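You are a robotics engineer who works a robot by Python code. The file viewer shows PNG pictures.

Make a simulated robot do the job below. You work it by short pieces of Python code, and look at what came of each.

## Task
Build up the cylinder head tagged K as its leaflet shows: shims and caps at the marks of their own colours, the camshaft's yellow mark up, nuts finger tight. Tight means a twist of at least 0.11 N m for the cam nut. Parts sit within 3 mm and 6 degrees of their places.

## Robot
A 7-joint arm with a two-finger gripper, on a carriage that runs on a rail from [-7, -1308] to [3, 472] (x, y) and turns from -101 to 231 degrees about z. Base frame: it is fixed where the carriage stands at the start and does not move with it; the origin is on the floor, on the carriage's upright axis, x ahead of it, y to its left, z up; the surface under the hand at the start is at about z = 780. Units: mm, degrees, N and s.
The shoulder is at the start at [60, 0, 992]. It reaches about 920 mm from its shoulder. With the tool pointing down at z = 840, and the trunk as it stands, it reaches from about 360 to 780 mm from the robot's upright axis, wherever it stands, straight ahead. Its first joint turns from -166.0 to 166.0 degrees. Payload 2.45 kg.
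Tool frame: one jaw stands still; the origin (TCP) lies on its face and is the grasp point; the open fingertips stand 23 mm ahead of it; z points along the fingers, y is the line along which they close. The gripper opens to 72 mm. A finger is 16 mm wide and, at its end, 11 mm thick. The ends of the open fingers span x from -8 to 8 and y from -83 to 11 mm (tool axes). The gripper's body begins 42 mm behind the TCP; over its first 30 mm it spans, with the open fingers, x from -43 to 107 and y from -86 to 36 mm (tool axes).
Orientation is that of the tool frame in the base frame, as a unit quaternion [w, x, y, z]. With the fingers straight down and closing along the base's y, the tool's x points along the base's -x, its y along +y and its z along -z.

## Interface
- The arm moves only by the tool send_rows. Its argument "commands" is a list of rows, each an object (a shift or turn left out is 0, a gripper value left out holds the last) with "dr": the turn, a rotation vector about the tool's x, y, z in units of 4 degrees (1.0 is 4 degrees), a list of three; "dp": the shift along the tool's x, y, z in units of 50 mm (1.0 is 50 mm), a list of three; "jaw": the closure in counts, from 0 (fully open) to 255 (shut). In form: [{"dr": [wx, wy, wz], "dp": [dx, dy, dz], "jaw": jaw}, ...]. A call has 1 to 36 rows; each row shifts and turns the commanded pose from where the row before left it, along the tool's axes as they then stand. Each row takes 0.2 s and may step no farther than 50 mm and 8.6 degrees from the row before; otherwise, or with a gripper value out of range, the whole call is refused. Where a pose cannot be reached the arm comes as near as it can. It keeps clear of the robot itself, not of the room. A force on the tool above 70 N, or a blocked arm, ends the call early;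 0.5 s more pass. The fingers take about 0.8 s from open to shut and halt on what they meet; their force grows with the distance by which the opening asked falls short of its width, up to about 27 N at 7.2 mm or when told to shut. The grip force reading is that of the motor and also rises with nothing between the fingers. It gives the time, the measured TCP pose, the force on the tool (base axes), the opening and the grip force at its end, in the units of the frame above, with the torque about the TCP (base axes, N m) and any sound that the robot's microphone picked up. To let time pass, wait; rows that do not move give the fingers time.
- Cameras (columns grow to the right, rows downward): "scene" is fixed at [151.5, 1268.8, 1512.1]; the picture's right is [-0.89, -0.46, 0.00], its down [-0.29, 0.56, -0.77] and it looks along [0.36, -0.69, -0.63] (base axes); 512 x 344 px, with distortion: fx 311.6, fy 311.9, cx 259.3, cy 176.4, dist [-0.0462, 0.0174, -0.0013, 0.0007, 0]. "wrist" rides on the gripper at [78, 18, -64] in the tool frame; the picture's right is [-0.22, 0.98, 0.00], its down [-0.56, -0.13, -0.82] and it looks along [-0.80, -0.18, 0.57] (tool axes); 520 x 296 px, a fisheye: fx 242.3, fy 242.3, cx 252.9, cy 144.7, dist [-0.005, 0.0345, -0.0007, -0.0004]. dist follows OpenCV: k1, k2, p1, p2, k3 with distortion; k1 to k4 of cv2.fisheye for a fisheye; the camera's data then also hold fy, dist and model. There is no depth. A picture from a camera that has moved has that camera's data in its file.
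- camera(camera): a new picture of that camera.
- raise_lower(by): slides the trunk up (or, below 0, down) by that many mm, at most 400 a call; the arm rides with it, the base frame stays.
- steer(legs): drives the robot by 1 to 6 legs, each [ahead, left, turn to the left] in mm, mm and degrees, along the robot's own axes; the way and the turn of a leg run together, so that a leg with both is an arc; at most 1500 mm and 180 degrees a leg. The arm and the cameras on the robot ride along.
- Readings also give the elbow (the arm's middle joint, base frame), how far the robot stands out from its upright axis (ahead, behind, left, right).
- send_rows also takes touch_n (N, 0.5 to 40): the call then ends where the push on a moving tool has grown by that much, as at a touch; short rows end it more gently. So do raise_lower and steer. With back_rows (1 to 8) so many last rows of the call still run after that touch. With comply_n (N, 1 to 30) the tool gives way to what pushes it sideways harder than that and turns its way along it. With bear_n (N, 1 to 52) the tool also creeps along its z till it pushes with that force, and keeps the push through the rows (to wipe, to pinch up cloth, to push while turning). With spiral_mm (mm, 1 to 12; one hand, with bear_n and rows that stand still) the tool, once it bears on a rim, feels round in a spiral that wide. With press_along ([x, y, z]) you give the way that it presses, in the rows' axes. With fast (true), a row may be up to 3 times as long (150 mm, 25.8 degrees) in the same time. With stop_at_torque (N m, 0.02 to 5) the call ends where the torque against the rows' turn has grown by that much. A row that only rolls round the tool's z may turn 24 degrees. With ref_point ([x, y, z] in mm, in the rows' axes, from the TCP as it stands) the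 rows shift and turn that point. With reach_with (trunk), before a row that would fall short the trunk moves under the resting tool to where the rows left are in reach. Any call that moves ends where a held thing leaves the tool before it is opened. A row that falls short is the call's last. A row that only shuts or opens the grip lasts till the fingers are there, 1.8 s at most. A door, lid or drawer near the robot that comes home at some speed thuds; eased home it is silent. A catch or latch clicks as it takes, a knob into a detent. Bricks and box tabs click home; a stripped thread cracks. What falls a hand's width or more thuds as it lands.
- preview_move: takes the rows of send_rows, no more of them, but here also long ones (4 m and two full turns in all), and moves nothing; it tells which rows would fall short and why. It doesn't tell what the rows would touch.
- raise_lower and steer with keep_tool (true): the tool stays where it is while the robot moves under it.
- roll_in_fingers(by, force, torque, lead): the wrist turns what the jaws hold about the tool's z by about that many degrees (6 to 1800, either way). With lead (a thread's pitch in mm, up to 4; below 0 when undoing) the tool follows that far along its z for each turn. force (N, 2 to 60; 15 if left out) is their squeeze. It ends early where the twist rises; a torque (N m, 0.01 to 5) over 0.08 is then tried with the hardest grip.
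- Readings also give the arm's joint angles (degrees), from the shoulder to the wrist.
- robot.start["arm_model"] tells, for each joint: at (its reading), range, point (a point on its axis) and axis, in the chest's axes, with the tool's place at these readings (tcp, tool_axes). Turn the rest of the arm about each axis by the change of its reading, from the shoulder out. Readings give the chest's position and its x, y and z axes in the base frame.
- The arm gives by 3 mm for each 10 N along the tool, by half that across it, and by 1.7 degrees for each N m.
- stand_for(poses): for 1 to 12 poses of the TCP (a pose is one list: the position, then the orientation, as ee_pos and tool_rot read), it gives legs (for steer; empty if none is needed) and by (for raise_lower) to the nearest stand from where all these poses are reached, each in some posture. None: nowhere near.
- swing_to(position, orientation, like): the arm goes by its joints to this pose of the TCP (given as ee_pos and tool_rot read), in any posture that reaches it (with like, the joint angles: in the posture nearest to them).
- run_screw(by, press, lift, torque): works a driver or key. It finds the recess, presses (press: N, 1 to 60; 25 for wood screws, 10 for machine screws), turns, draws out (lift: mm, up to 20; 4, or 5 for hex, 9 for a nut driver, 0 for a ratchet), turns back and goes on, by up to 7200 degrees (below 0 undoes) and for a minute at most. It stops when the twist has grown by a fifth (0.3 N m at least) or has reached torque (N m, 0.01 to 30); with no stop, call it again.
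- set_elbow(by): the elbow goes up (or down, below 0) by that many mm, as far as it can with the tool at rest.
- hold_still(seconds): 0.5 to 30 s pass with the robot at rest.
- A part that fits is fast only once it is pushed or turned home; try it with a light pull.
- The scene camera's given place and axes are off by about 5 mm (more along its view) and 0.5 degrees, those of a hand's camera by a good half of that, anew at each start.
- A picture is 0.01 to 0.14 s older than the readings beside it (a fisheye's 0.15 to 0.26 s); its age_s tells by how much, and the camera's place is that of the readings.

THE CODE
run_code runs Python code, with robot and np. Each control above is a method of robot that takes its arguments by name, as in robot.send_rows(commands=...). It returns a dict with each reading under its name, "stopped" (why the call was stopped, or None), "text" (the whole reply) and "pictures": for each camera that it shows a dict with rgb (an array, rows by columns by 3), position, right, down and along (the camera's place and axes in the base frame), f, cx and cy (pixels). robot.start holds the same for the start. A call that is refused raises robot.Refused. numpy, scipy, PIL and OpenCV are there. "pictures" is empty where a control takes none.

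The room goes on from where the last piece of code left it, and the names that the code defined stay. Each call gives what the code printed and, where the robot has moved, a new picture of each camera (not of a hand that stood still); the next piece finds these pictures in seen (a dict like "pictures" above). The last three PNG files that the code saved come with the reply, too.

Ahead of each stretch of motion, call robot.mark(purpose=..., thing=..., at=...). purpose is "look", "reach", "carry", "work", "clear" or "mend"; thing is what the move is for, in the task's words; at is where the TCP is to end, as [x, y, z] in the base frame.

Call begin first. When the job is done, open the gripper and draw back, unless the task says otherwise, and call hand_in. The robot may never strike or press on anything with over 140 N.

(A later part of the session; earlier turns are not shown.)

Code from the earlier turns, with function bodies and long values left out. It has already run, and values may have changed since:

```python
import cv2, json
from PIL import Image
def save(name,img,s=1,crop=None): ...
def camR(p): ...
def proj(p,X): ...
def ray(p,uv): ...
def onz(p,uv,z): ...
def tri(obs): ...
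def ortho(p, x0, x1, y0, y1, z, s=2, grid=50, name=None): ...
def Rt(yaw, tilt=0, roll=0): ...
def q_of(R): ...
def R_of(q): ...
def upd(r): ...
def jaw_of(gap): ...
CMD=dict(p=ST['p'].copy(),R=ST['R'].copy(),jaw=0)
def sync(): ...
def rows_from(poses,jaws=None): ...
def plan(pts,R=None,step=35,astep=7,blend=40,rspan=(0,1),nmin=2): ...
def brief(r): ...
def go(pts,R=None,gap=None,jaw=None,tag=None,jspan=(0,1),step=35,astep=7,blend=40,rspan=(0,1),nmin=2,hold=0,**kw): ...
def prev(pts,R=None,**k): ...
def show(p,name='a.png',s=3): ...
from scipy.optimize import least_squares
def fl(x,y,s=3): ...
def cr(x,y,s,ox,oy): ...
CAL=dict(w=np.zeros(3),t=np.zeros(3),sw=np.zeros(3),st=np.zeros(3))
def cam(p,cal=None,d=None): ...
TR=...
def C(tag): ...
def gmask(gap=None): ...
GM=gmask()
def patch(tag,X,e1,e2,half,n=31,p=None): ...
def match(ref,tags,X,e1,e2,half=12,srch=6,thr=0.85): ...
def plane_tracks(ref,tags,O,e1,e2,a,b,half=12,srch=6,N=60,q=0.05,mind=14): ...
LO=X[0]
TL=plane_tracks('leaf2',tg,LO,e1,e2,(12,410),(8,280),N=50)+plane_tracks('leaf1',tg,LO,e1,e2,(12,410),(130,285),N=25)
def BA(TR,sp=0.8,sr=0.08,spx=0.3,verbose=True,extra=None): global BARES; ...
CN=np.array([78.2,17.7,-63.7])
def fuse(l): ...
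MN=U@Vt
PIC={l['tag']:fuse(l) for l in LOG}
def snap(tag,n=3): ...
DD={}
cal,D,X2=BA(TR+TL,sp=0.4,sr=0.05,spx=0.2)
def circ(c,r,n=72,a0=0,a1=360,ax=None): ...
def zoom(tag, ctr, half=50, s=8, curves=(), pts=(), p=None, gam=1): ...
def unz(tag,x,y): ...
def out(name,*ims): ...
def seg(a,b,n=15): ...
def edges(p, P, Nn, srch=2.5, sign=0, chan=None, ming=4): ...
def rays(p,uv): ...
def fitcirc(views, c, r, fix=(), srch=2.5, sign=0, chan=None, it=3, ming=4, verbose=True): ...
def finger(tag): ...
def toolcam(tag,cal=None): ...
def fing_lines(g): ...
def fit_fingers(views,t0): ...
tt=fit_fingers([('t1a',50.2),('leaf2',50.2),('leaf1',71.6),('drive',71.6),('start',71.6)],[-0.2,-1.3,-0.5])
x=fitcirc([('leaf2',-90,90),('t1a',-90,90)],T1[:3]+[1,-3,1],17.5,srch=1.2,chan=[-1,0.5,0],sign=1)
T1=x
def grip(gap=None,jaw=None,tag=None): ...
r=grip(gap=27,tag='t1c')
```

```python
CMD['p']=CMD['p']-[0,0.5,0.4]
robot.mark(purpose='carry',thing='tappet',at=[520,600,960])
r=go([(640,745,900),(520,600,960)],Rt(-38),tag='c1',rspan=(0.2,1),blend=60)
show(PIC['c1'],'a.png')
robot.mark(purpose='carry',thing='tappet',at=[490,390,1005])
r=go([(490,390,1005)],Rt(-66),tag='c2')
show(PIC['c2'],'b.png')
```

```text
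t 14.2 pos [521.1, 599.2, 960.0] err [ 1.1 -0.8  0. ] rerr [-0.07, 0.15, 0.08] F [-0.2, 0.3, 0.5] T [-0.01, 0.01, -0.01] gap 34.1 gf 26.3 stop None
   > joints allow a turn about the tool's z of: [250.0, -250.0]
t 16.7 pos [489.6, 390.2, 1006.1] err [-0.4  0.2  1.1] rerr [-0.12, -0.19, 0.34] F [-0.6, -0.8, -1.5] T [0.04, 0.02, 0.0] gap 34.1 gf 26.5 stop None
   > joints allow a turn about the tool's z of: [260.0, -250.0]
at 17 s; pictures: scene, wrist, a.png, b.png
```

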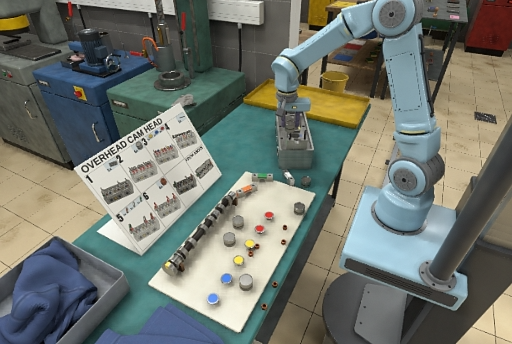

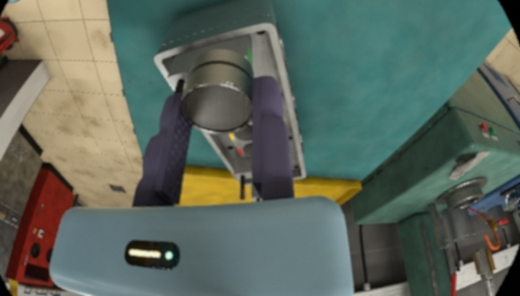

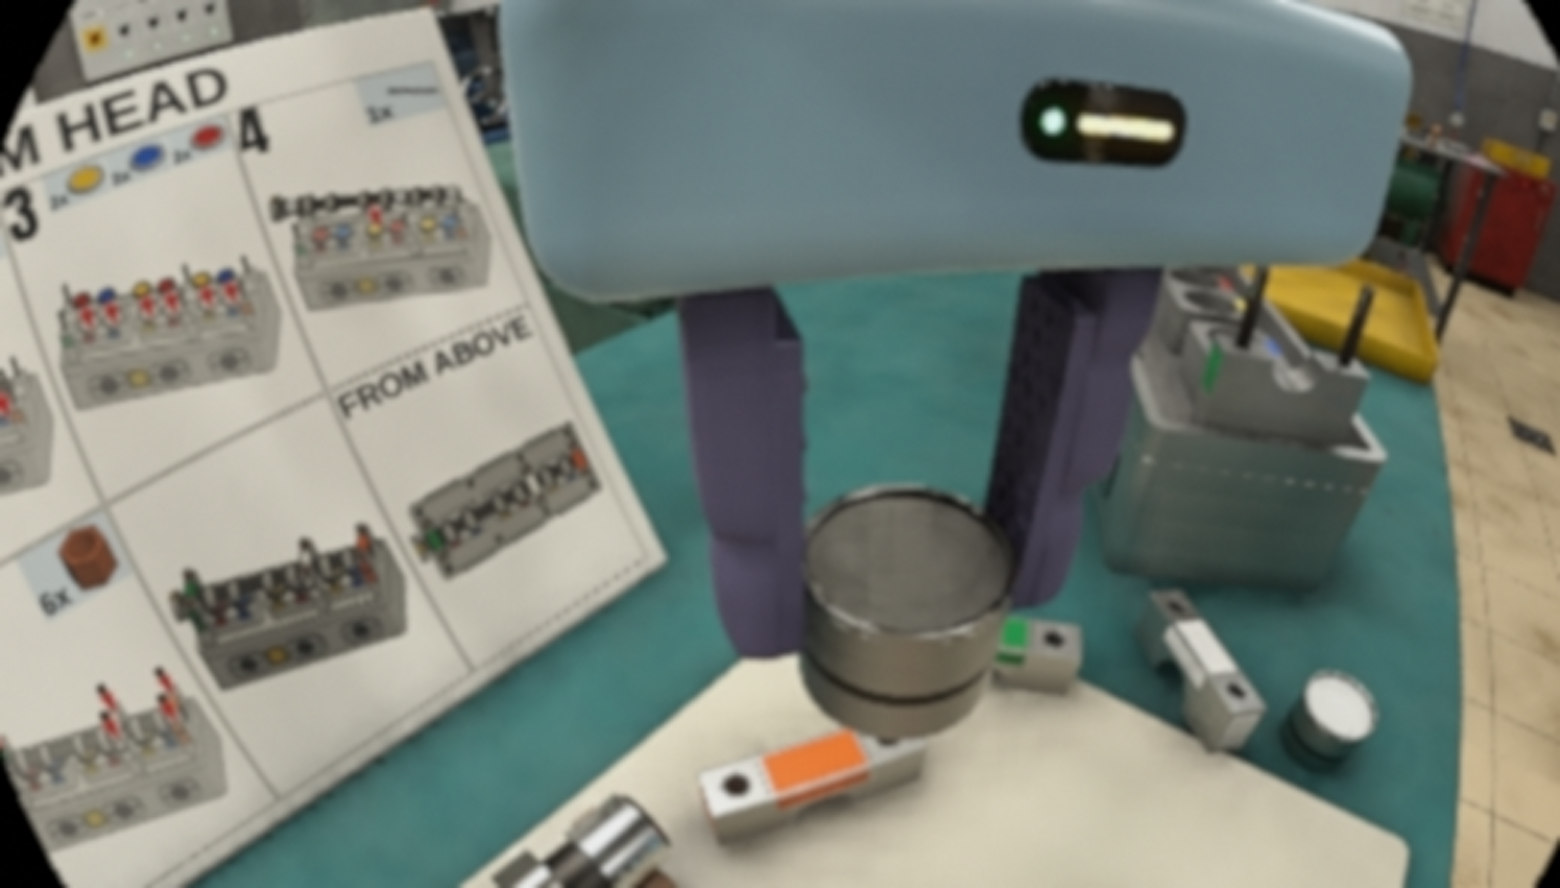

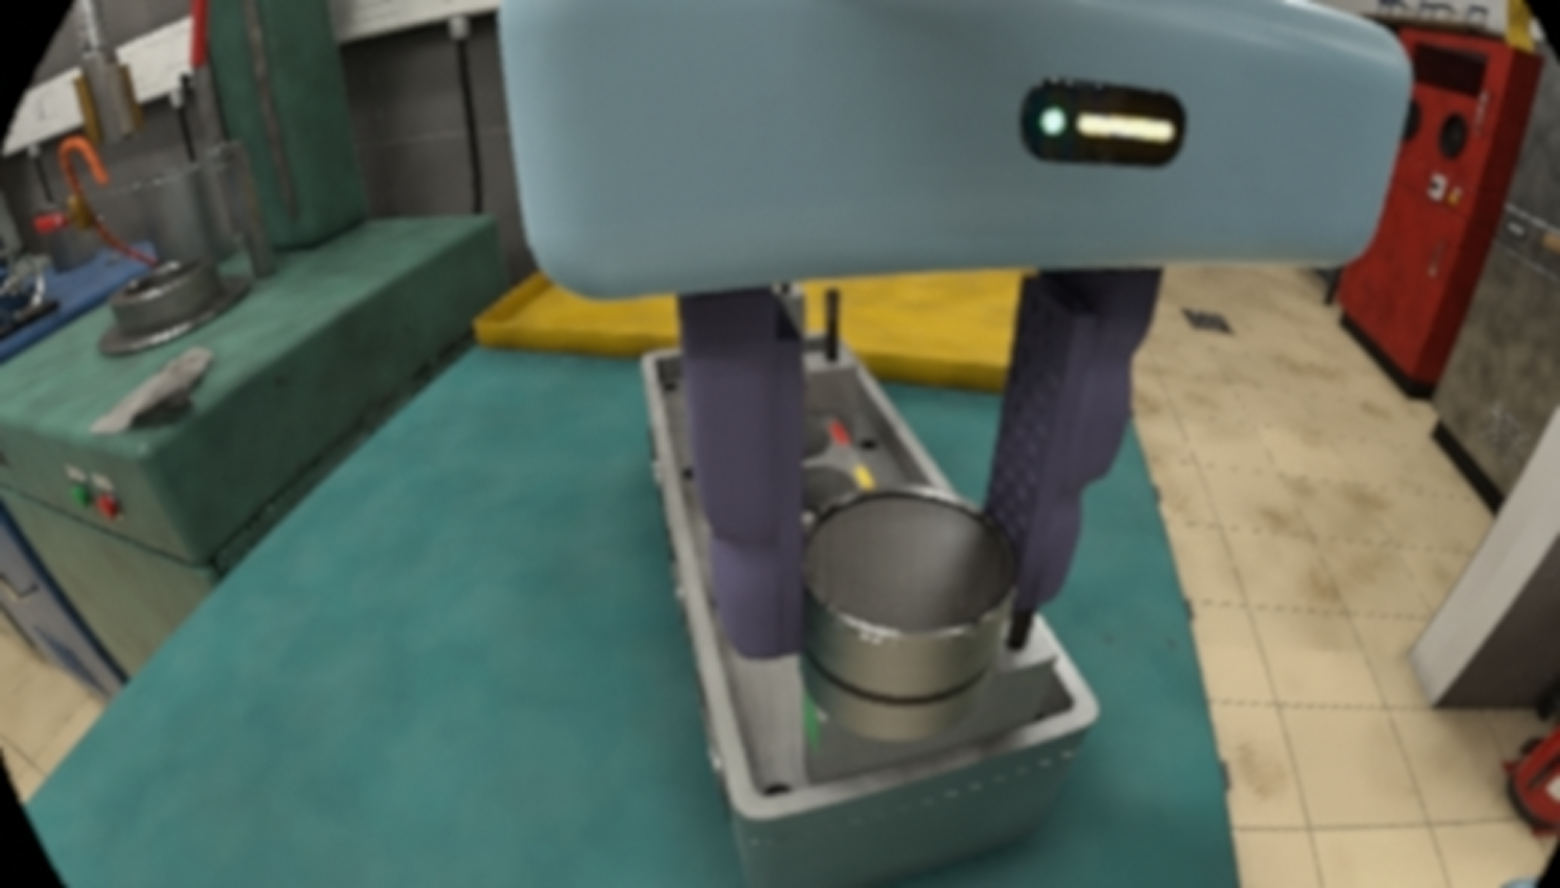

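```python
GM0=GM.copy(); GMh=GM.copy(); cv2.fillPoly(GMh,[np.array([[150,200],[158,95],[180,70],[195,45],[245,45],[256,75],[256,200]])],1)
GM=GMh
tg=['drive','leaf1','leaf2','t1a','t1b','c1']
Xl=X2[len(TR):]; # leaflet plane
m=Xl.mean(0); u,s_,vt=np.linalg.svd(Xl-m); nl=vt[2]; print(s_, np.median(np.abs((Xl-m)@nl)))
def refit_leaf(Xl):
    m=np.median(Xl,0)
    for i in range(3):
        u,s_,vt=np.linalg.svd(Xl-Xl.mean(0)); d=(Xl-Xl.mean(0))@vt[2]; Xl=Xl[np.abs(d)<max(0.5,2*d.std())]
    n=vt[2]*np.sign(vt[2][2]); e1=np.cross(n,[0,0,1.]);e1/=np.linalg.norm(e1); e1*=-np.sign(e1[1]); e2=np.cross(n,e1); e2*=np.sign(e2[2])
    O=LO-n*((LO-Xl.mean(0))@n); return O,e1,e2
CAL['t']=np.array([-0.3,-0.5,-0.6])
cal,D,X2=BA(TR+TL,sp=0.4,sr=0.05,spx=0.2,verbose=False); CAL.update(cal); DD.update(D)
LO,e1,e2=refit_leaf(X2[len(TR):])
TL2=plane_tracks('c1',tg,LO,e1,e2,(150,415),(8,290),N=50,mind=10)+plane_tracks('t1b',tg,LO,e1,e2,(12,410),(8,150),N=25,mind=10)
print(len(TL2))
TR[1]['c1']=fl(667,560); TR[3]['c1']=fl(435,8)
TR[9]['c2']=fl(475,320)
TR[8]['c2']=fl(643,356)
TR+= [{'c1':fl(736,786),'leaf2':fl(1382,848),'S0':cr(599,186,6,140,160)},
      {'c1':fl(1176,607),'S0':cr(868,66,6,140,160)},{'c1':fl(1236,692),'S0':cr(903,107,6,140,160)},
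      {'c1':fl(1054,638),'S0':cr(778,92,6,140,160)},{'c1':fl(1339,706),'S0':cr(995,114,6,140,160)},
      {'c1':fl(1383,455),'c2':fl(1096,710),'S0':cr(632,598,8,235,75)},
      {'c1':fl(1346,362),'c2':fl(1017,645),'S0':cr(559,515,8,235,75)}]
cal,D,X2=BA(TR+TL+TL2,sp=0.4,sr=0.06,spx=0.2); CAL.update(cal); DD.update(D); print(X2[:len(TR)])
```

```text
[638.3 510.3  14.2] 0.5685864109344736
43
w [-0.12, -0.25, -0.04] +- [0.06, 0.09, 0.08]
t [3.66, -0.94, -0.41] +- [0.71, 0.69, 2.34]
sw [-0.3, 0.06, -0.72] +- [0.11, 0.18, 0.12]
st [-1.63, -11.2, -1.68] +- [3.32, 2.43, 3.19]
c1 29 med 0.03 n>1: 1 [1.27, 0.49, 0.32, 0.08, -0.14, 0.15]
c2 4 med 0.13 n>1: 0 [-0.81, 0.01, 0.09, 0.02, 0.08, -0.03]
drive 116 med 0.08 n>1: 1 [0.56, -0.13, -0.1, 0.03, -0.01, -0.05]
leaf1 90 med 0.05 n>1: 0 [-0.31, 0.22, -0.03, 0.02, 0.01, -0.0]
leaf2 75 med 0.05 n>1: 0 [-0.36, 0.59, -0.08, -0.01, 0.01, 0.03]
start 6 med 0.07 n>1: 0 [0.07, -0.34, -0.03, -0.08, -0.01, -0.04]
t1a 45 med 0.06 n>1: 0 [-0.09, -0.44, -0.08, -0.04, 0.01, -0.06]
t1b 23 med 0.06 n>1: 0 [-0.32, -0.36, -0.07, -0.0, 0.01, 0.01]
S0 17 med 0.34 n>1: 0 
[[ 691.8  927.   782.1]
 [ 682.5  508.2  782.7]
 [ 837.4  922.2 1044.8]
 [ 830.3  504.5 1042.4]
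 [ 608.9  456.9  788.6]
 [ 638.4  729.9  803.5]
 [ 614.4   85.6  936.9]
 [ 566.6   60.2  936.1]
 [ 652.7   91.   861.9]
 [ 908.9  -62.   804.1]
 [ 560.2  586.1  810.9]
 [ 467.   422.7  818.2]
 [ 431.5  456.1  821.7]
 [ 504.9  467.4  816.5]
 [ 384.7  426.9  810.9]
 [ 398.9  319.5  869.1]
 [ 435.3  326.9  907.1]]
at 17 s; pictures: none, as the robot has not moved
```

```python
HD=dict(O=np.array([459.3,339.3,0.]),a=-63.8)
def H(u,v,z):
    a=np.radians(HD['a']); return HD['O']+np.array([u*np.cos(a)-v*np.sin(a),u*np.sin(a)+v*np.cos(a),z])
def Hi(X):
    a=np.radians(HD['a']); d=np.asarray(X,float)-HD['O']; return np.array([d[0]*np.cos(a)+d[1]*np.sin(a),-d[0]*np.sin(a)+d[1]*np.cos(a),d[2]])
def hortho(tag,z,u0=-40,u1=330,v0=-60,v1=60,s=4,grid=20,gam=1):
    p=C(tag); us=np.arange(u0,u1,1/s); vs=np.arange(v1,v0,-1/s); a=np.radians(HD['a'])
    U,V=np.meshgrid(us,vs); X=np.stack([HD['O'][0]+U*np.cos(a)-V*np.sin(a),HD['O'][1]+U*np.sin(a)+V*np.cos(a),np.full(U.shape,float(z))],-1)
    uv=proj(p,X).astype(np.float32); im=cv2.remap(p['rgb'],uv[...,0],uv[...,1],cv2.INTER_CUBIC)
    if gam!=1: im=(255*(im/255.)**gam).astype(np.uint8)
    if grid:
        for u in np.arange(np.ceil(u0/grid)*grid,u1,grid):
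            c=int(round((u-u0)*s)); cv2.putText(im,'%d'%u,(c-10,12),0,0.4,(255,0,255),1)
            for v in np.arange(np.ceil(v0/grid)*grid,v1,grid): cv2.drawMarker(im,(c,int(round((v1-v)*s))),(255,0,255),cv2.MARKER_CROSS,5,1)
    return im
Image.fromarray(np.vstack([hortho(k,885) for k in ['drive','start','S0']])).save('a.png')
```

```text
at 17 s; pictures: a.png
```

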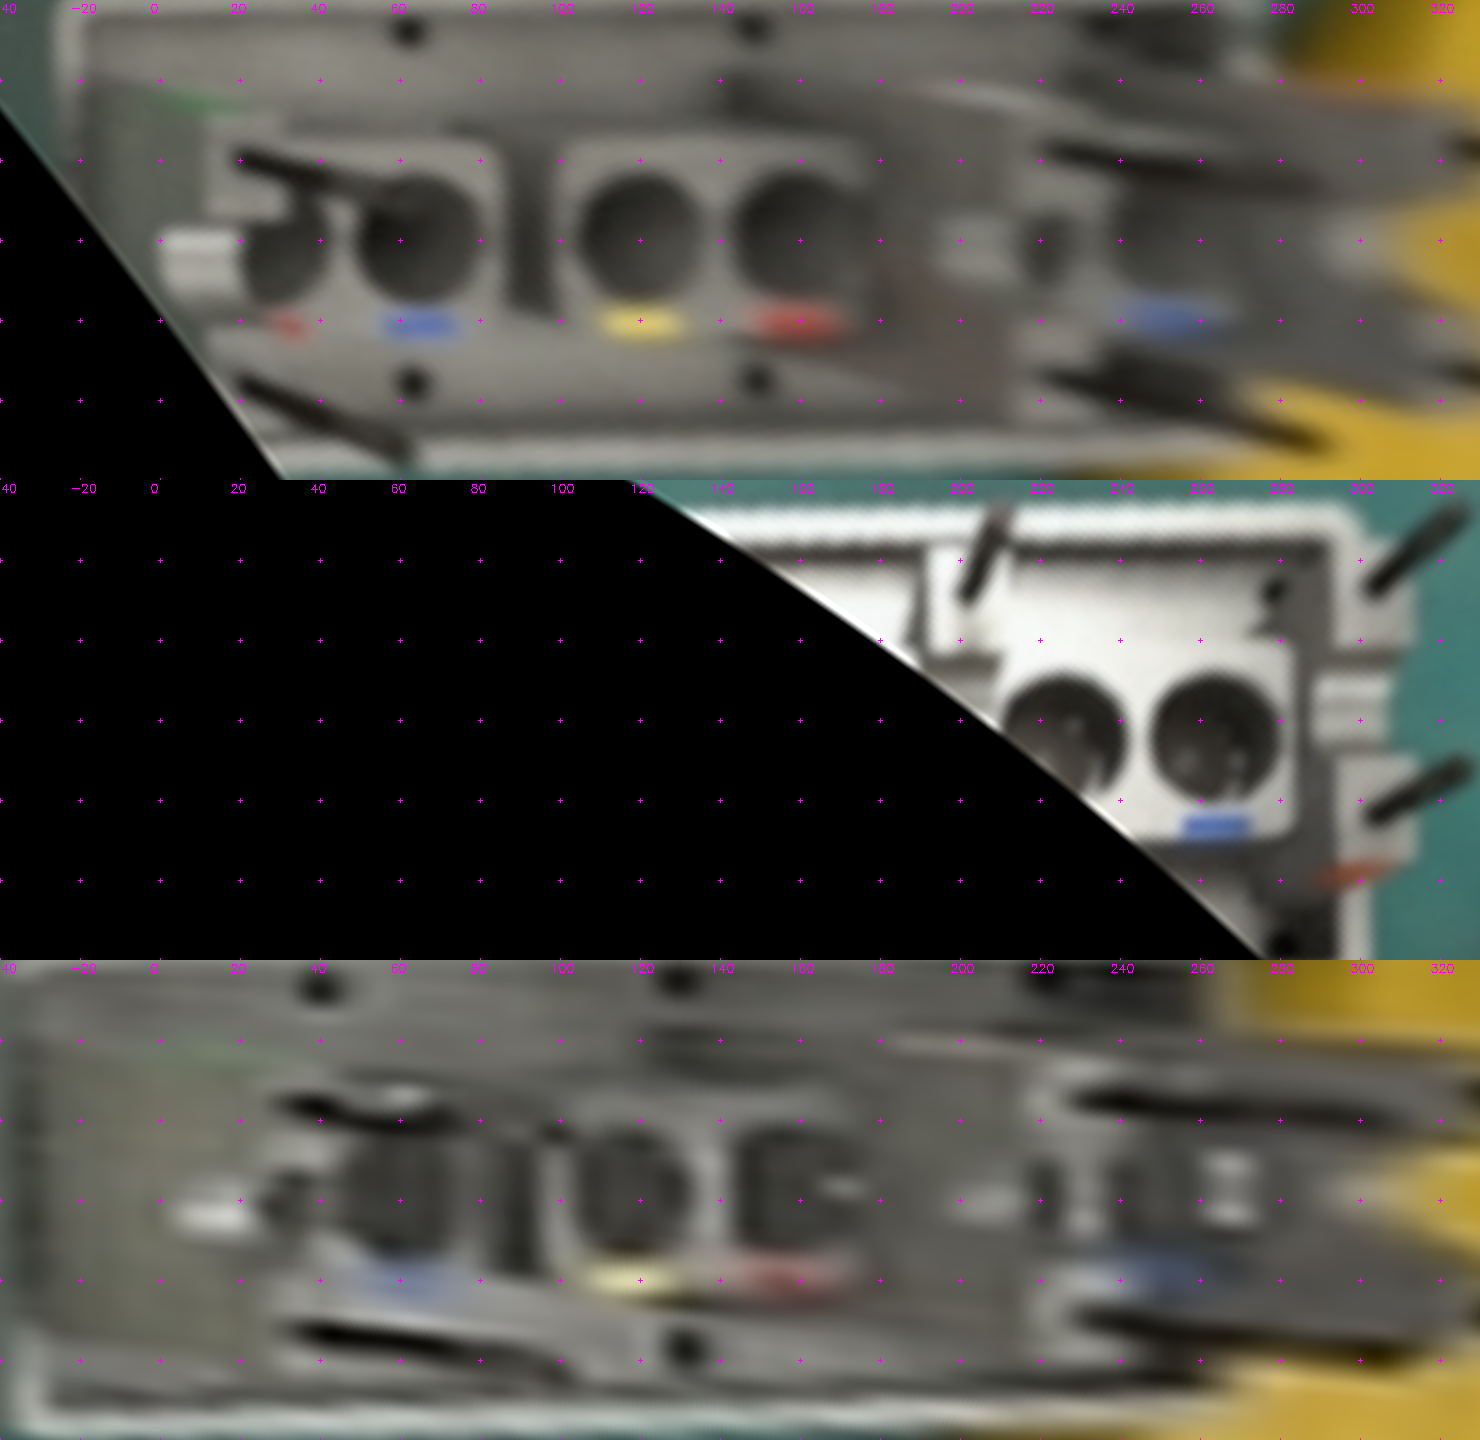

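```python
YH=-63.8
robot.mark(purpose='carry',thing='tappet',at=H(130,18,1003).tolist())
r=go([H(110,18,1003)],Rt(YH),tag='c3')
show(PIC['c3'],'a.png')
r=go([H(131,18,985),H(131,18,950)],Rt(YH),tag='c4')
show(PIC['c4'],'b.png')
```

```text
t 18.7 pos [523.1, 248.7, 1002.1] err [-0.9  0.2 -0.9] rerr [0.0, -0.0, -0.21] F [0.0, -0.5, -1.2] T [0.04, -0.04, 0.0] gap 34.1 gf 26.8 stop None
   > joints allow a turn about the tool's z of: [260.0, -220.0]
t 19.6 pos [534.7, 230.6, 948.8] err [ 1.4  0.9 -1.2] rerr [-0.06, -0.1, -0.21] F [-0.4, 0.5, -1.4] T [0.01, 0.01, 0.01] gap 34.1 gf 26.1 stop None
   > joints allow a turn about the tool's z of: [260.0, -230.0]
at 20 s; pictures: scene, wrist, a.png, b.png
```

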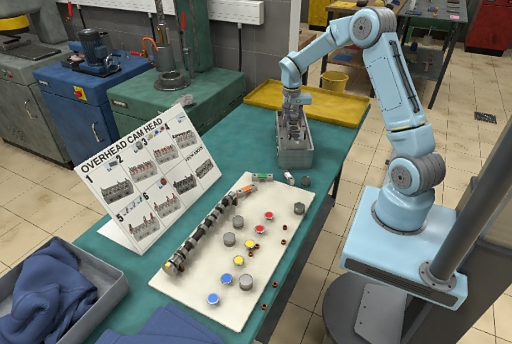

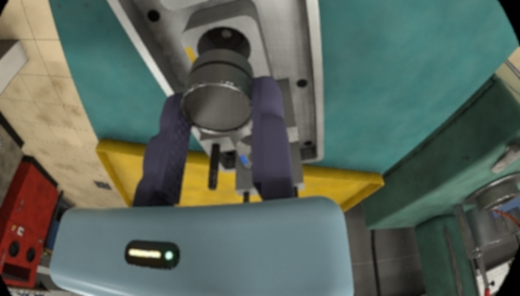

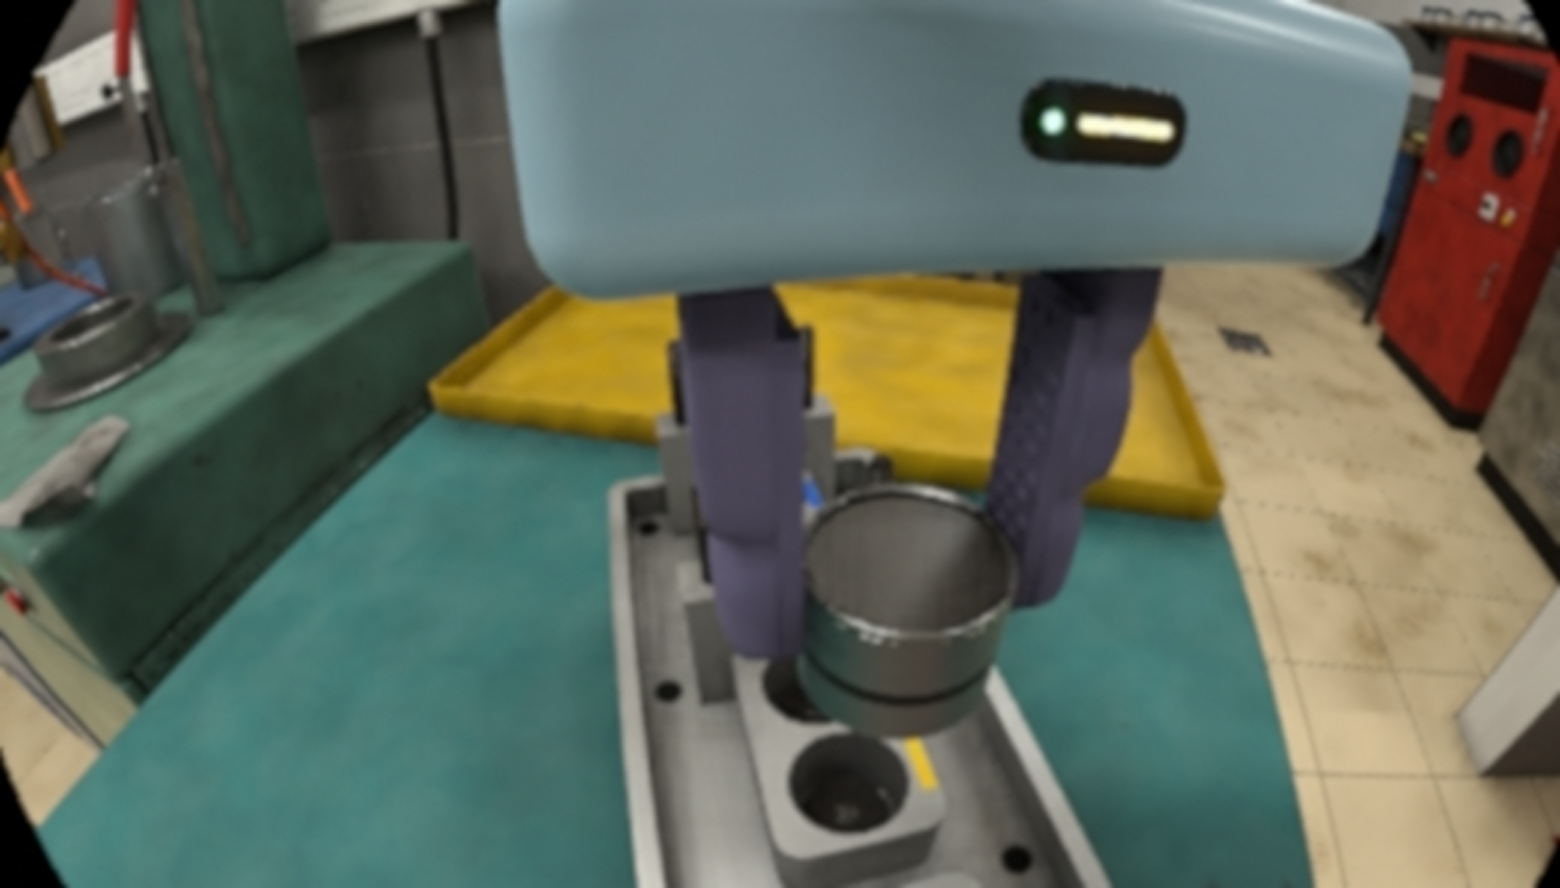

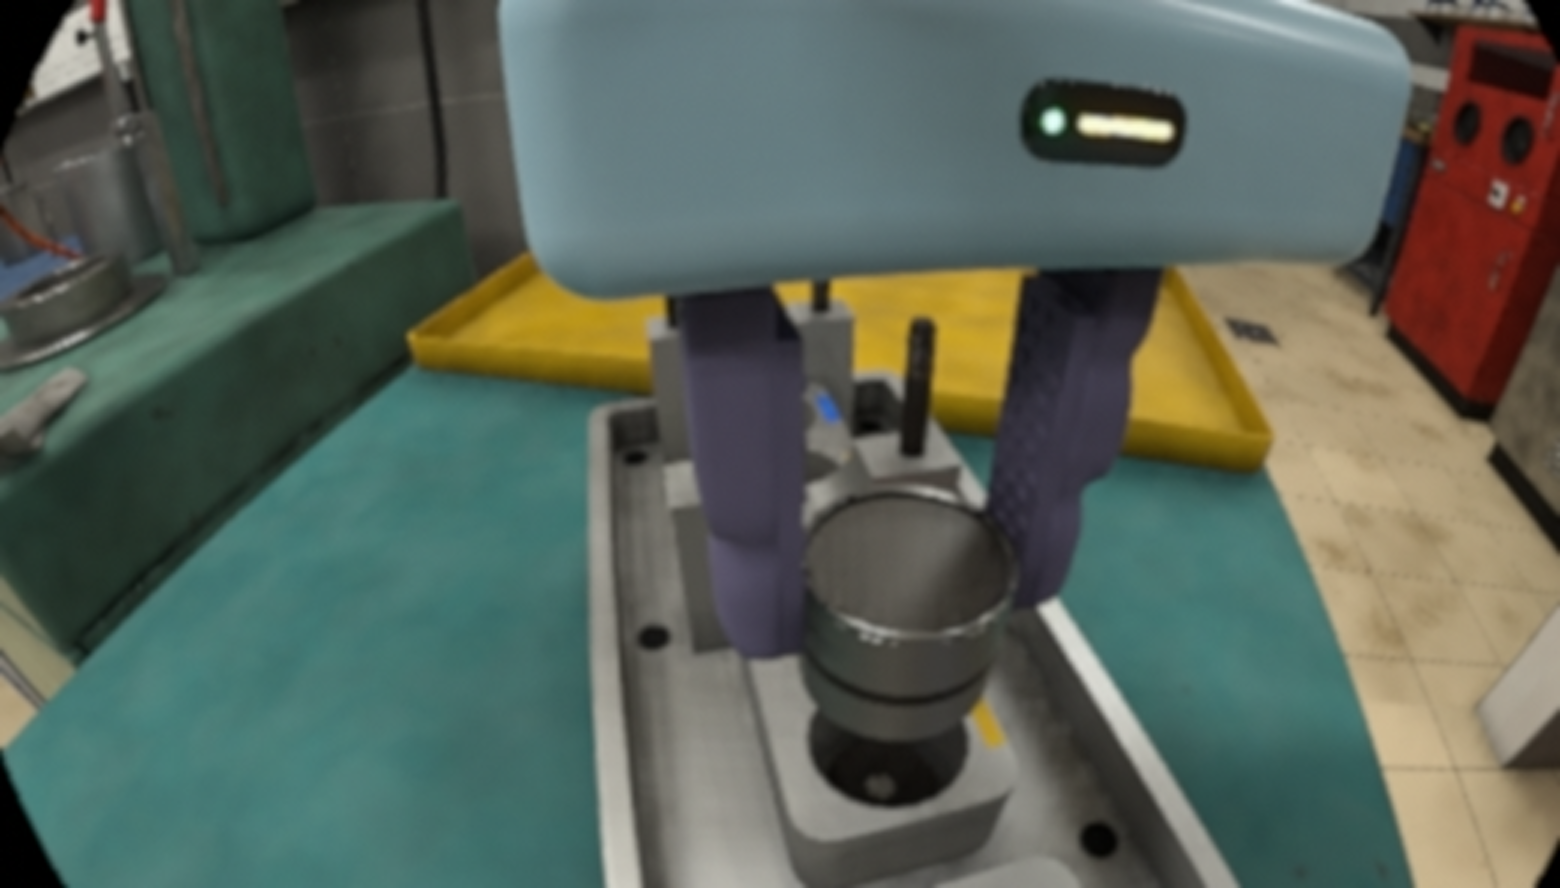

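```python
def blob(tag,uv,rad=6,chan=(-1/3,-1/3,-1/3)):
    im=PIC[tag]['rgb'].astype(float)@np.array(chan); u,v=uv
    for it in range(4):
        yy,xx=np.mgrid[:im.shape[0],:im.shape[1]]; d=np.hypot(xx-u,yy-v); m=d<rad
        hi=im[d<rad*0.5].max(); lo=np.median(im[(d>=rad*0.8)&(d<rad*1.2)])
        w=np.clip((im-(lo+0.35*(hi-lo)))/(0.3*(hi-lo)+1e-6),0,1)*m
        u,v=(w*xx).sum()/w.sum(),(w*yy).sum()/w.sum()
    return (u,v)
TH=[{'c3':blob('c3',fl(648,527),5),'c4':blob('c4',fl(635,456),5),'start':blob('start',cr(724,122,3,0,0),3)},
    {'c3':blob('c3',fl(668,691),7),'c4':blob('c4',fl(653,637),8),'drive':blob('drive',fl(1340,667),4)},
    {'c3':blob('c3',fl(1017,858),8),'c4':blob('c4',fl(1098,840),10),'drive':blob('drive',fl(1418,823),4)},
    {'c3':fl(1222,490),'c4':fl(1270,435)},
    {'c3':blob('c3',fl(922,762),13,(.5,.5,-1)),'drive':blob('drive',fl(1421,748),6,(.5,.5,-1))}]
TR[9]['c3']=fl(431,383);TR[9]['c4']=fl(409,335)
TR[7]['c3']=fl(805,328)
# far features tie the rotations of c2,c3,c4
def klt(a,b,N=60):
    pa,pb=C(a),C(b); ga=cv2.cvtColor(pa['rgb'],cv2.COLOR_RGB2GRAY); gb=cv2.cvtColor(pb['rgb'],cv2.COLOR_RGB2GRAY)
    m=cv2.erode(1-GMh,np.ones((15,15),np.uint8)); pts=cv2.goodFeaturesToTrack(ga,N,0.03,10,mask=m,blockSize=5)
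    q,st,_=cv2.calcOpticalFlowPyrLK(ga,gb,pts,None,winSize=(13,13),maxLevel=3); back,st2,_=cv2.calcOpticalFlowPyrLK(gb,ga,q,None,winSize=(13,13),maxLevel=3)
    o=[]
    for p0,p1,p2,s1,s2 in zip(pts[:,0],q[:,0],back[:,0],st,st2):
        if s1 and s2 and np.linalg.norm(p0-p2)<0.15 and 0<=p1[0]<519 and 0<=p1[1]<295 and m[int(p1[1]),int(p1[0])]:
            X,e=tri([(pa,p0),(pb,p1)]); d=(X-pa['position'])@ray(pa,p0)
            if np.abs(e).max()<0.6 and 80<d<4000: o.append({a:tuple(p0),b:tuple(p1)})
    return o
TK=klt('c4','c3',100); print(len(TK))
cal,D,X2=BA(TR+TH+TL+TL2+TK,sp=0.4,sr=0.06,spx=0.2); CAL.update(cal); DD.update(D)
print(np.array([Hi(x) for x in X2[len(TR):len(TR)+len(TH)]])); print(np.array([Hi(X2[i]) for i in (6,7,8,15,16)]))
b3=fitcirc([('c3',YH+80,YH+280),('c3',YH+30,YH+80),('c4',YH+95,YH+265),('drive',0,360)],H(132,0,874),17.8,srch=4,sign=1); print(Hi(b3[:3]))
out('a.png',zoom('c3',b3[:3],45,7,[circ(b3[:3],b3[3])],gam=.7),zoom('c4',b3[:3],45,7,[circ(b3[:3],b3[3])],gam=.7))
```

```text
21
w [-0.08, -0.25, -0.05] +- [0.04, 0.08, 0.07]
t [3.95, -0.97, -0.51] +- [0.62, 0.56, 2.34]
sw [-0.33, 0.04, -0.74] +- [0.1, 0.18, 0.12]
st [-1.88, -11.02, -2.19] +- [3.29, 2.38, 3.17]
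c1 29 med 0.04 n>1: 1 [1.31, 0.33, 0.34, 0.07, -0.15, 0.13]
c2 4 med 0.15 n>1: 0 [-0.83, 0.02, 0.14, 0.01, 0.07, -0.02]
c3 28 med 0.11 n>1: 1 [0.5, -0.01, 0.07, 0.0, -0.05, 0.05]
c4 26 med 0.11 n>1: 1 [-0.49, 0.1, -0.21, 0.03, 0.07, 0.01]
drive 119 med 0.08 n>1: 1 [0.52, -0.04, -0.09, 0.03, -0.02, -0.06]
leaf1 90 med 0.06 n>1: 0 [-0.34, 0.32, -0.01, 0.02, 0.01, -0.01]
leaf2 75 med 0.05 n>1: 0 [-0.38, 0.61, -0.1, -0.02, 0.01, 0.01]
start 7 med 0.13 n>1: 0 [0.09, -0.36, 0.06, -0.08, -0.02, -0.06]
t1a 45 med 0.06 n>1: 0 [-0.09, -0.5, -0.11, -0.03, 0.01, -0.06]
t1b 23 med 0.06 n>1: 0 [-0.31, -0.42, -0.09, -0.0, 0.01, 0.0]
S0 17 med 0.37 n>1: 0 
[[ 296.1   49.9  844.8]
 [ 193.1   48.3  849.8]
 [ 100.2  -50.5  848.9]
 [ 280.  -291.1  816.3]
 [ 127.7  -23.2  879. ]]
[[296.2  26.8 937.2]
 [297.5 -27.6 937. ]
 [308.6  63.8 861.7]
 [ -9.4 -62.8 869.6]
 [  0.1 -26.9 907.6]]
circle [514.56, 224.47, 878.98, 17.09] n 156 med px 0.24
[127.4  -1.1 879. ]
at 20 s; pictures: a.png
```

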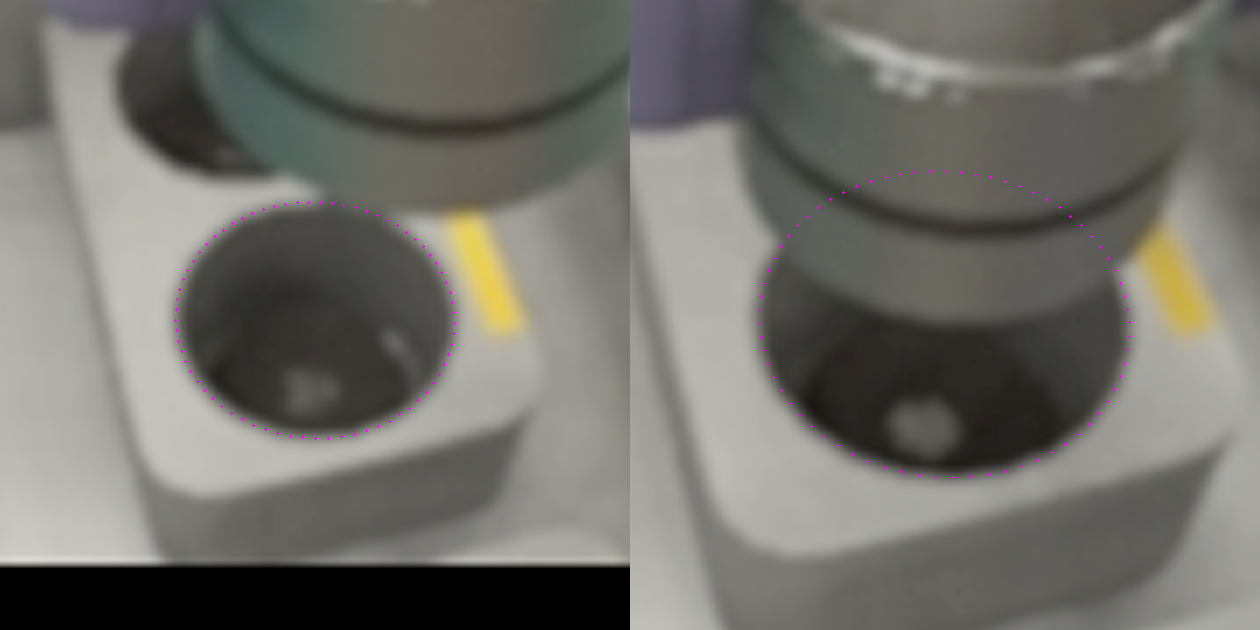

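```python
x=fitcirc([('leaf2',-90,90),('t1a',-90,90),('t1b',-90,60)],[639.5,729.5,805],17.5,srch=1.5,chan=[-1,0.5,0],sign=1); T1=x
def intool(tag,X): p=PIC[tag]; return p['Rtool'].T@(np.asarray(X)-p['tcp']-DD.get(tag,np.zeros(6))[:3])
def fromtool(tag,X): p=PIC[tag]; return p['tcp']+DD.get(tag,np.zeros(6))[:3]+np.asarray(X)@p['Rtool'].T
print(intool('t1b',x[:3]), intool('t1c',x[:3]))
ims=[]
for tag in ['t1c','c1','c4']:
    zt=intool('t1c',x[:3])[2]; c=fromtool(tag,[4,-17.5,zt]); yaw={'t1c':0,'c1':-38,'c4':YH}[tag]
    top=fitcirc([(tag,yaw-60,yaw+40),(tag,yaw+130,yaw+230)],c,17.3,fix='zr',srch=1.5,sign=-1); print(tag,'top',intool(tag,top[:3]))
    bot=fitcirc([(tag,yaw+105,yaw+235)],top[:3]-[0,0,26],17.3,fix='zr',srch=2.5); print(tag,'bot',intool(tag,bot[:3]))
    ims.append(zoom(tag,(218,92),(42,52),6,[circ(top[:3],17.3),circ(top[:3]-[0,0,26],17.3)],gam=.7))
out('a.png',*ims)
```

```text
circle [638.54, 729.99, 805.41, 17.55] n 102 med px 0.27
[  4.8 -18.3  12.3] [  4.8 -15.8  11.1]
circle [637.31, 728.04, 805.41, 17.3] n 40 med px 0.77
t1c top [  6.  -17.7  11.2]
circle [637.18, 729.05, 779.41, 17.3] n 26 med px 0.31
t1c bot [  6.  -16.7  37.2]
circle [509.31, 589.09, 949.25, 17.3] n 30 med px 0.63
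c1 top [  4.  -16.2  11.1]
circle [507.66, 589.72, 923.25, 17.3] n 26 med px 0.20
c1 bot [  5.7 -16.6  37.1]
circle [517.92, 228.71, 937.48, 17.3] n 27 med px 1.20
c4 top [  5.1 -15.2  11.1]
circle [516.09, 229.05, 911.48, 17.3] n 26 med px 0.18
c4 bot [  6.2 -16.7  37.1]
at 20 s; pictures: a.png
```

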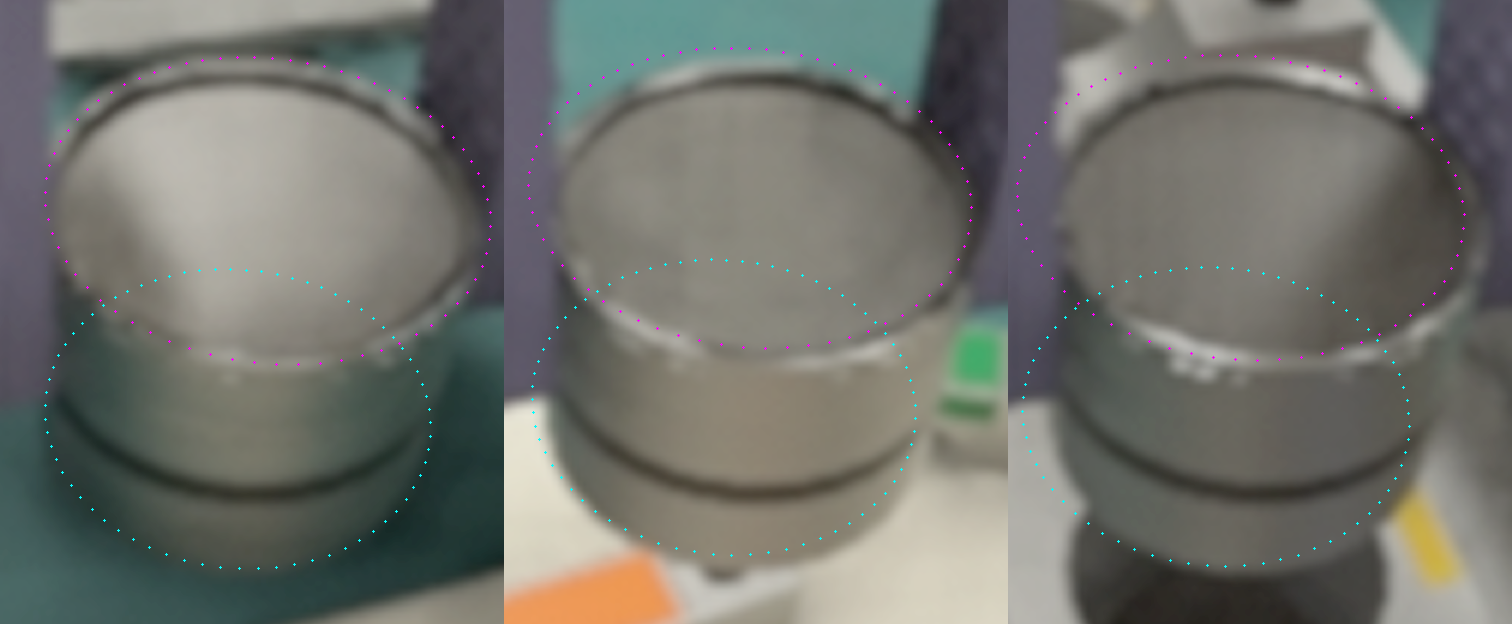

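```python
from scipy.ndimage import gaussian_filter1d
def ridge(p,P,Nn,srch=2.0,sg=3):
    t=np.arange(-srch-1,srch+1+1e-6,0.1); Q=P[:,None]+t[None,:,None]*Nn[:,None]; uv=proj(p,Q).astype(np.float32)
    v=np.log(cv2.remap(p['rgb'].astype(np.float32).mean(2),uv[...,0],uv[...,1],cv2.INTER_CUBIC).clip(3,None))
    g=gaussian_filter1d(v,sg*1.5,axis=1,mode='nearest'); g2=np.zeros_like(g); k=10
    g2[:,k:-k]=(g[:,2*k:]+g[:,:-2*k])/2-g[:,k:-k]
    j=g2.argmax(1); ar=np.arange(len(P)); ok=(g2[ar,j]>0.02)&(j>k)&(j<len(t)-k-1)
    return uv[ar,j],ok
def fitridge(views,c,r,fix=(),srch=2.5,it=3,verbose=True):
    x=np.r_[c,r].astype(float); free=[i for i in range(4) if 'xyzr'[i] not in fix]
    for k in range(it):
        obs=[]
        for tag,a0,a1 in views:
            p=C(tag); n=max(6,int(abs(a1-a0)/4)); P=circ(x[:3],x[3],n,a0,a1); Nn=(P-x[:3])/x[3]
            e,ok=ridge(p,P,Nn,srch if k==0 else 1.2); obs.append((p['position'],rays(p,e[ok]),np.linalg.norm(p['position']-x[:3])/p['f']))
        def f(y):
            z=x.copy();z[free]=y
            return np.concatenate([(np.linalg.norm((o+d*((z[2]-o[2])/d[:,2:3]))[:,:2]-z[:2],axis=1)-z[3])/sc for o,d,sc in obs])
        s=least_squares(f,x[free],loss='cauchy',f_scale=0.3); x[free]=s.x
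    if verbose: print('ridge',x.round(2).tolist(),'n',len(s.fun),'med px %.2f'%np.median(np.abs(s.fun)))
    return x
g=fitridge([('leaf2',120,220),('t1a',105,230),('t1b',100,230)],T1[:3]-[0,0,16],17.3,fix='r')
g1=fitridge([('t1a',100,230),('t1b',100,230)],g[:3],17.3,fix='z')
g2=fitridge([('t1a',100,230),('t1b',100,230)],np.r_[T1[:2],g[2]],17.3,fix='xy')
w=fitridge([('t1a',-70,50),('t1b',-80,45)],T1[:3]-[0,0,1],16,fix='z')
ims=[]
for tag in ['t1b','t1c','c1','c4']:
    zt=intool('t1c',g[:3])[2]; c=fromtool(tag,[5,-17.3,zt]); yaw={'t1b':0,'t1c':0,'c1':-38,'c4':YH}[tag]
    if tag=='t1b': c=g[:3]
    gg=fitridge([(tag,yaw+100,yaw+230)],c,17.3,fix='zr'); print(tag,'groove',intool(tag,gg[:3]).round(2).tolist())
    ww=fitridge([(tag,yaw-75,yaw+40)],gg[:3]+[0,0,w[2]-g[2]],w[3],fix='zr'); print(tag,'wall',intool(tag,ww[:3]).round(2).tolist())
    up=T1[2]-g[2]
    ims.append(zoom(tag,(218,92),(40,52),5,[circ(gg[:3],17.3),circ(gg[:3]+[0,0,up],17.3),circ(gg[:3]+[0,0,up-26],17.3)],gam=.7))
out('a.png',*ims)
```

```text
ridge [637.4, 730.53, 791.29, 17.3] n 87 med px 0.16
ridge [636.86, 730.81, 791.29, 16.78] n 64 med px 0.14
ridge [638.54, 729.99, 789.33, 17.22] n 64 med px 0.26
ridge [638.38, 730.11, 804.41, 15.84] n 61 med px 0.20
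ridge [637.46, 730.57, 791.29, 17.3] n 31 med px 0.15
t1b groove [5.87, -17.72, 26.43]
ridge [638.49, 730.05, 804.41, 15.84] n 28 med px 0.11
t1b wall [4.88, -18.25, 13.31]
ridge [636.68, 728.98, 791.29, 17.3] n 31 med px 0.18
t1c groove [6.57, -16.77, 25.27]
ridge [637.41, 728.89, 804.41, 15.84] n 28 med px 0.24
t1c wall [5.89, -16.89, 12.15]
ridge [507.32, 590.38, 935.13, 17.3] n 30 med px 0.01
c1 groove [6.35, -16.32, 25.27]
ridge [507.26, 589.72, 948.25, 15.84] n 28 med px 0.31
c1 wall [5.99, -16.92, 12.15]
ridge [515.83, 229.42, 923.36, 17.3] n 30 med px 0.01
c4 groove [6.65, -16.76, 25.27]
ridge [515.98, 229.37, 936.48, 15.84] n 28 med px 0.33
c4 wall [6.53, -16.64, 12.15]
at 20 s; pictures: a.png
```

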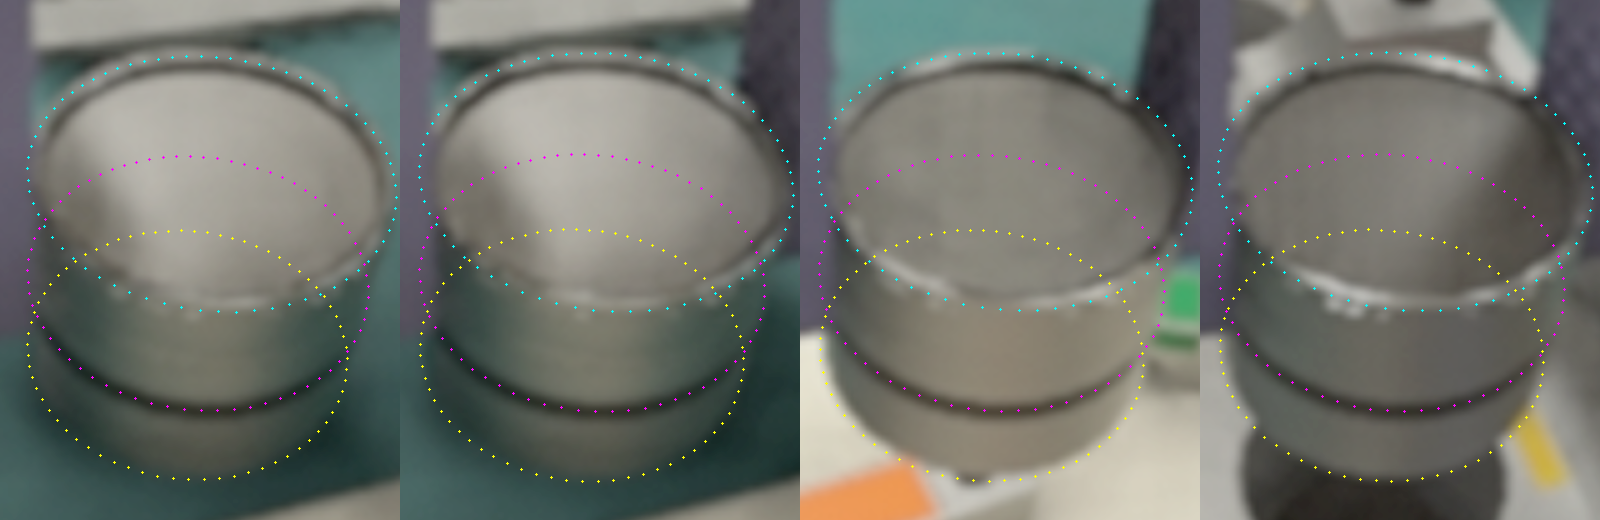

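```python
RH=Rt(YH)
def tcp_for(X,off,R): return np.asarray(X,float)-R@np.asarray(off,float)
off=np.array([6.0,-16.9,37.2])
tg_=tcp_for(b3[:3]+[0,0,4],off,RH); print(tg_,Hi(tg_))
robot.mark(purpose='carry',thing='tappet',at=(tg_-[0,0,18]).tolist())
r=go([tg_+[0,0,10],tg_],RH,step=10,tag='c5')
c=fromtool('c5',off); print(Hi(c),Hi(b3[:3]))
out('a.png',zoom('c5',(218,80),(55,60),8,[circ(b3[:3],b3[3]),circ(c,17)],gam=.7))
```

```text
[532.4 226.5 920.2] [133.4  15.8 920.2]
t 21.1 pos [533.1, 226.5, 921.0] err [ 0.7 -0.   0.8] rerr [0.0, -0.0, -0.21] F [0.8, 0.8, -1.1] T [-0.01, -0.03, -0.02] gap 34.1 gf 26.5 stop None
   > joints allow a turn about the tool's z of: [260.0, -230.0]
[127.6  -0.4 883.6] [127.4  -1.1 879. ]
at 21 s; pictures: scene, wrist, a.png
```

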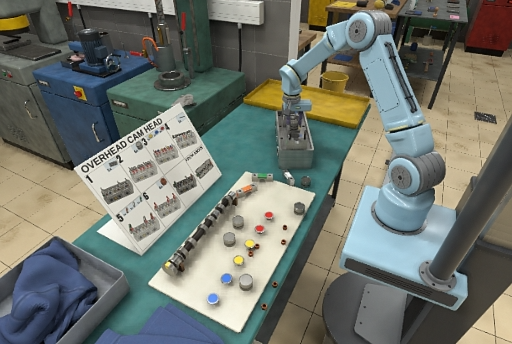

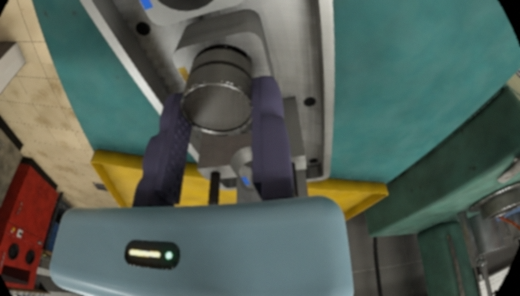

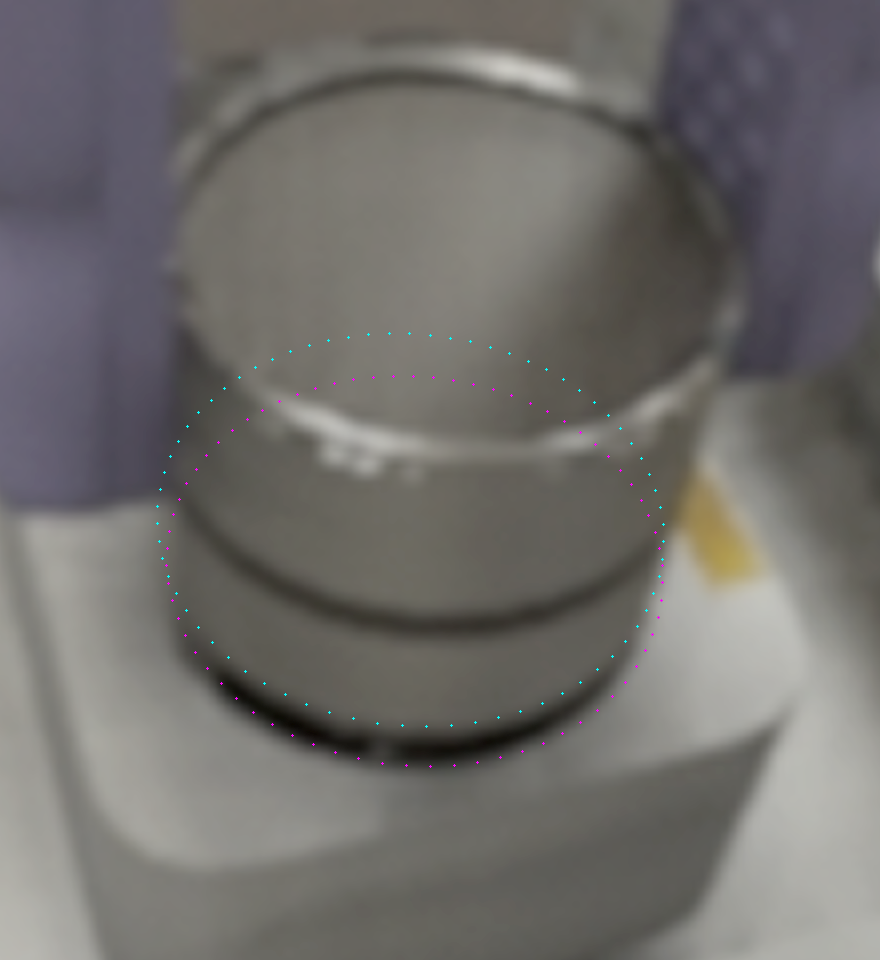

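```python
robot.mark(purpose='carry',thing='tappet',at=[532.2,226.3,901])
r=go([CMD['p']+[-0.3,-0.15,-22]],RH,step=3,touch_n=5,tag='c6')
out('a.png',zoom('c6',(218,80),(55,60),8,[circ(b3[:3],b3[3])],gam=.7))
```

```text
t 23.6 pos [533.1, 226.8, 903.5] err [1.  0.4 5.3] rerr [-0.06, -0.1, -0.21] F [0.1, -0.2, -0.1] T [0.0, 0.02, -0.02] gap 34.1 gf 26.3 stop stopped in row 10: the force on the tool changed by as much as was asked; the commanded pose now lies on the row's line, as far along as the tool got
   > joints allow a turn about the tool's z of: [260.0, -230.0]
   > stopped in row 10: the force on the tool changed by as much as was asked; the commanded pose now lies on the row's line, as far along as the tool got
at 24 s; pictures: scene, wrist, a.png
```

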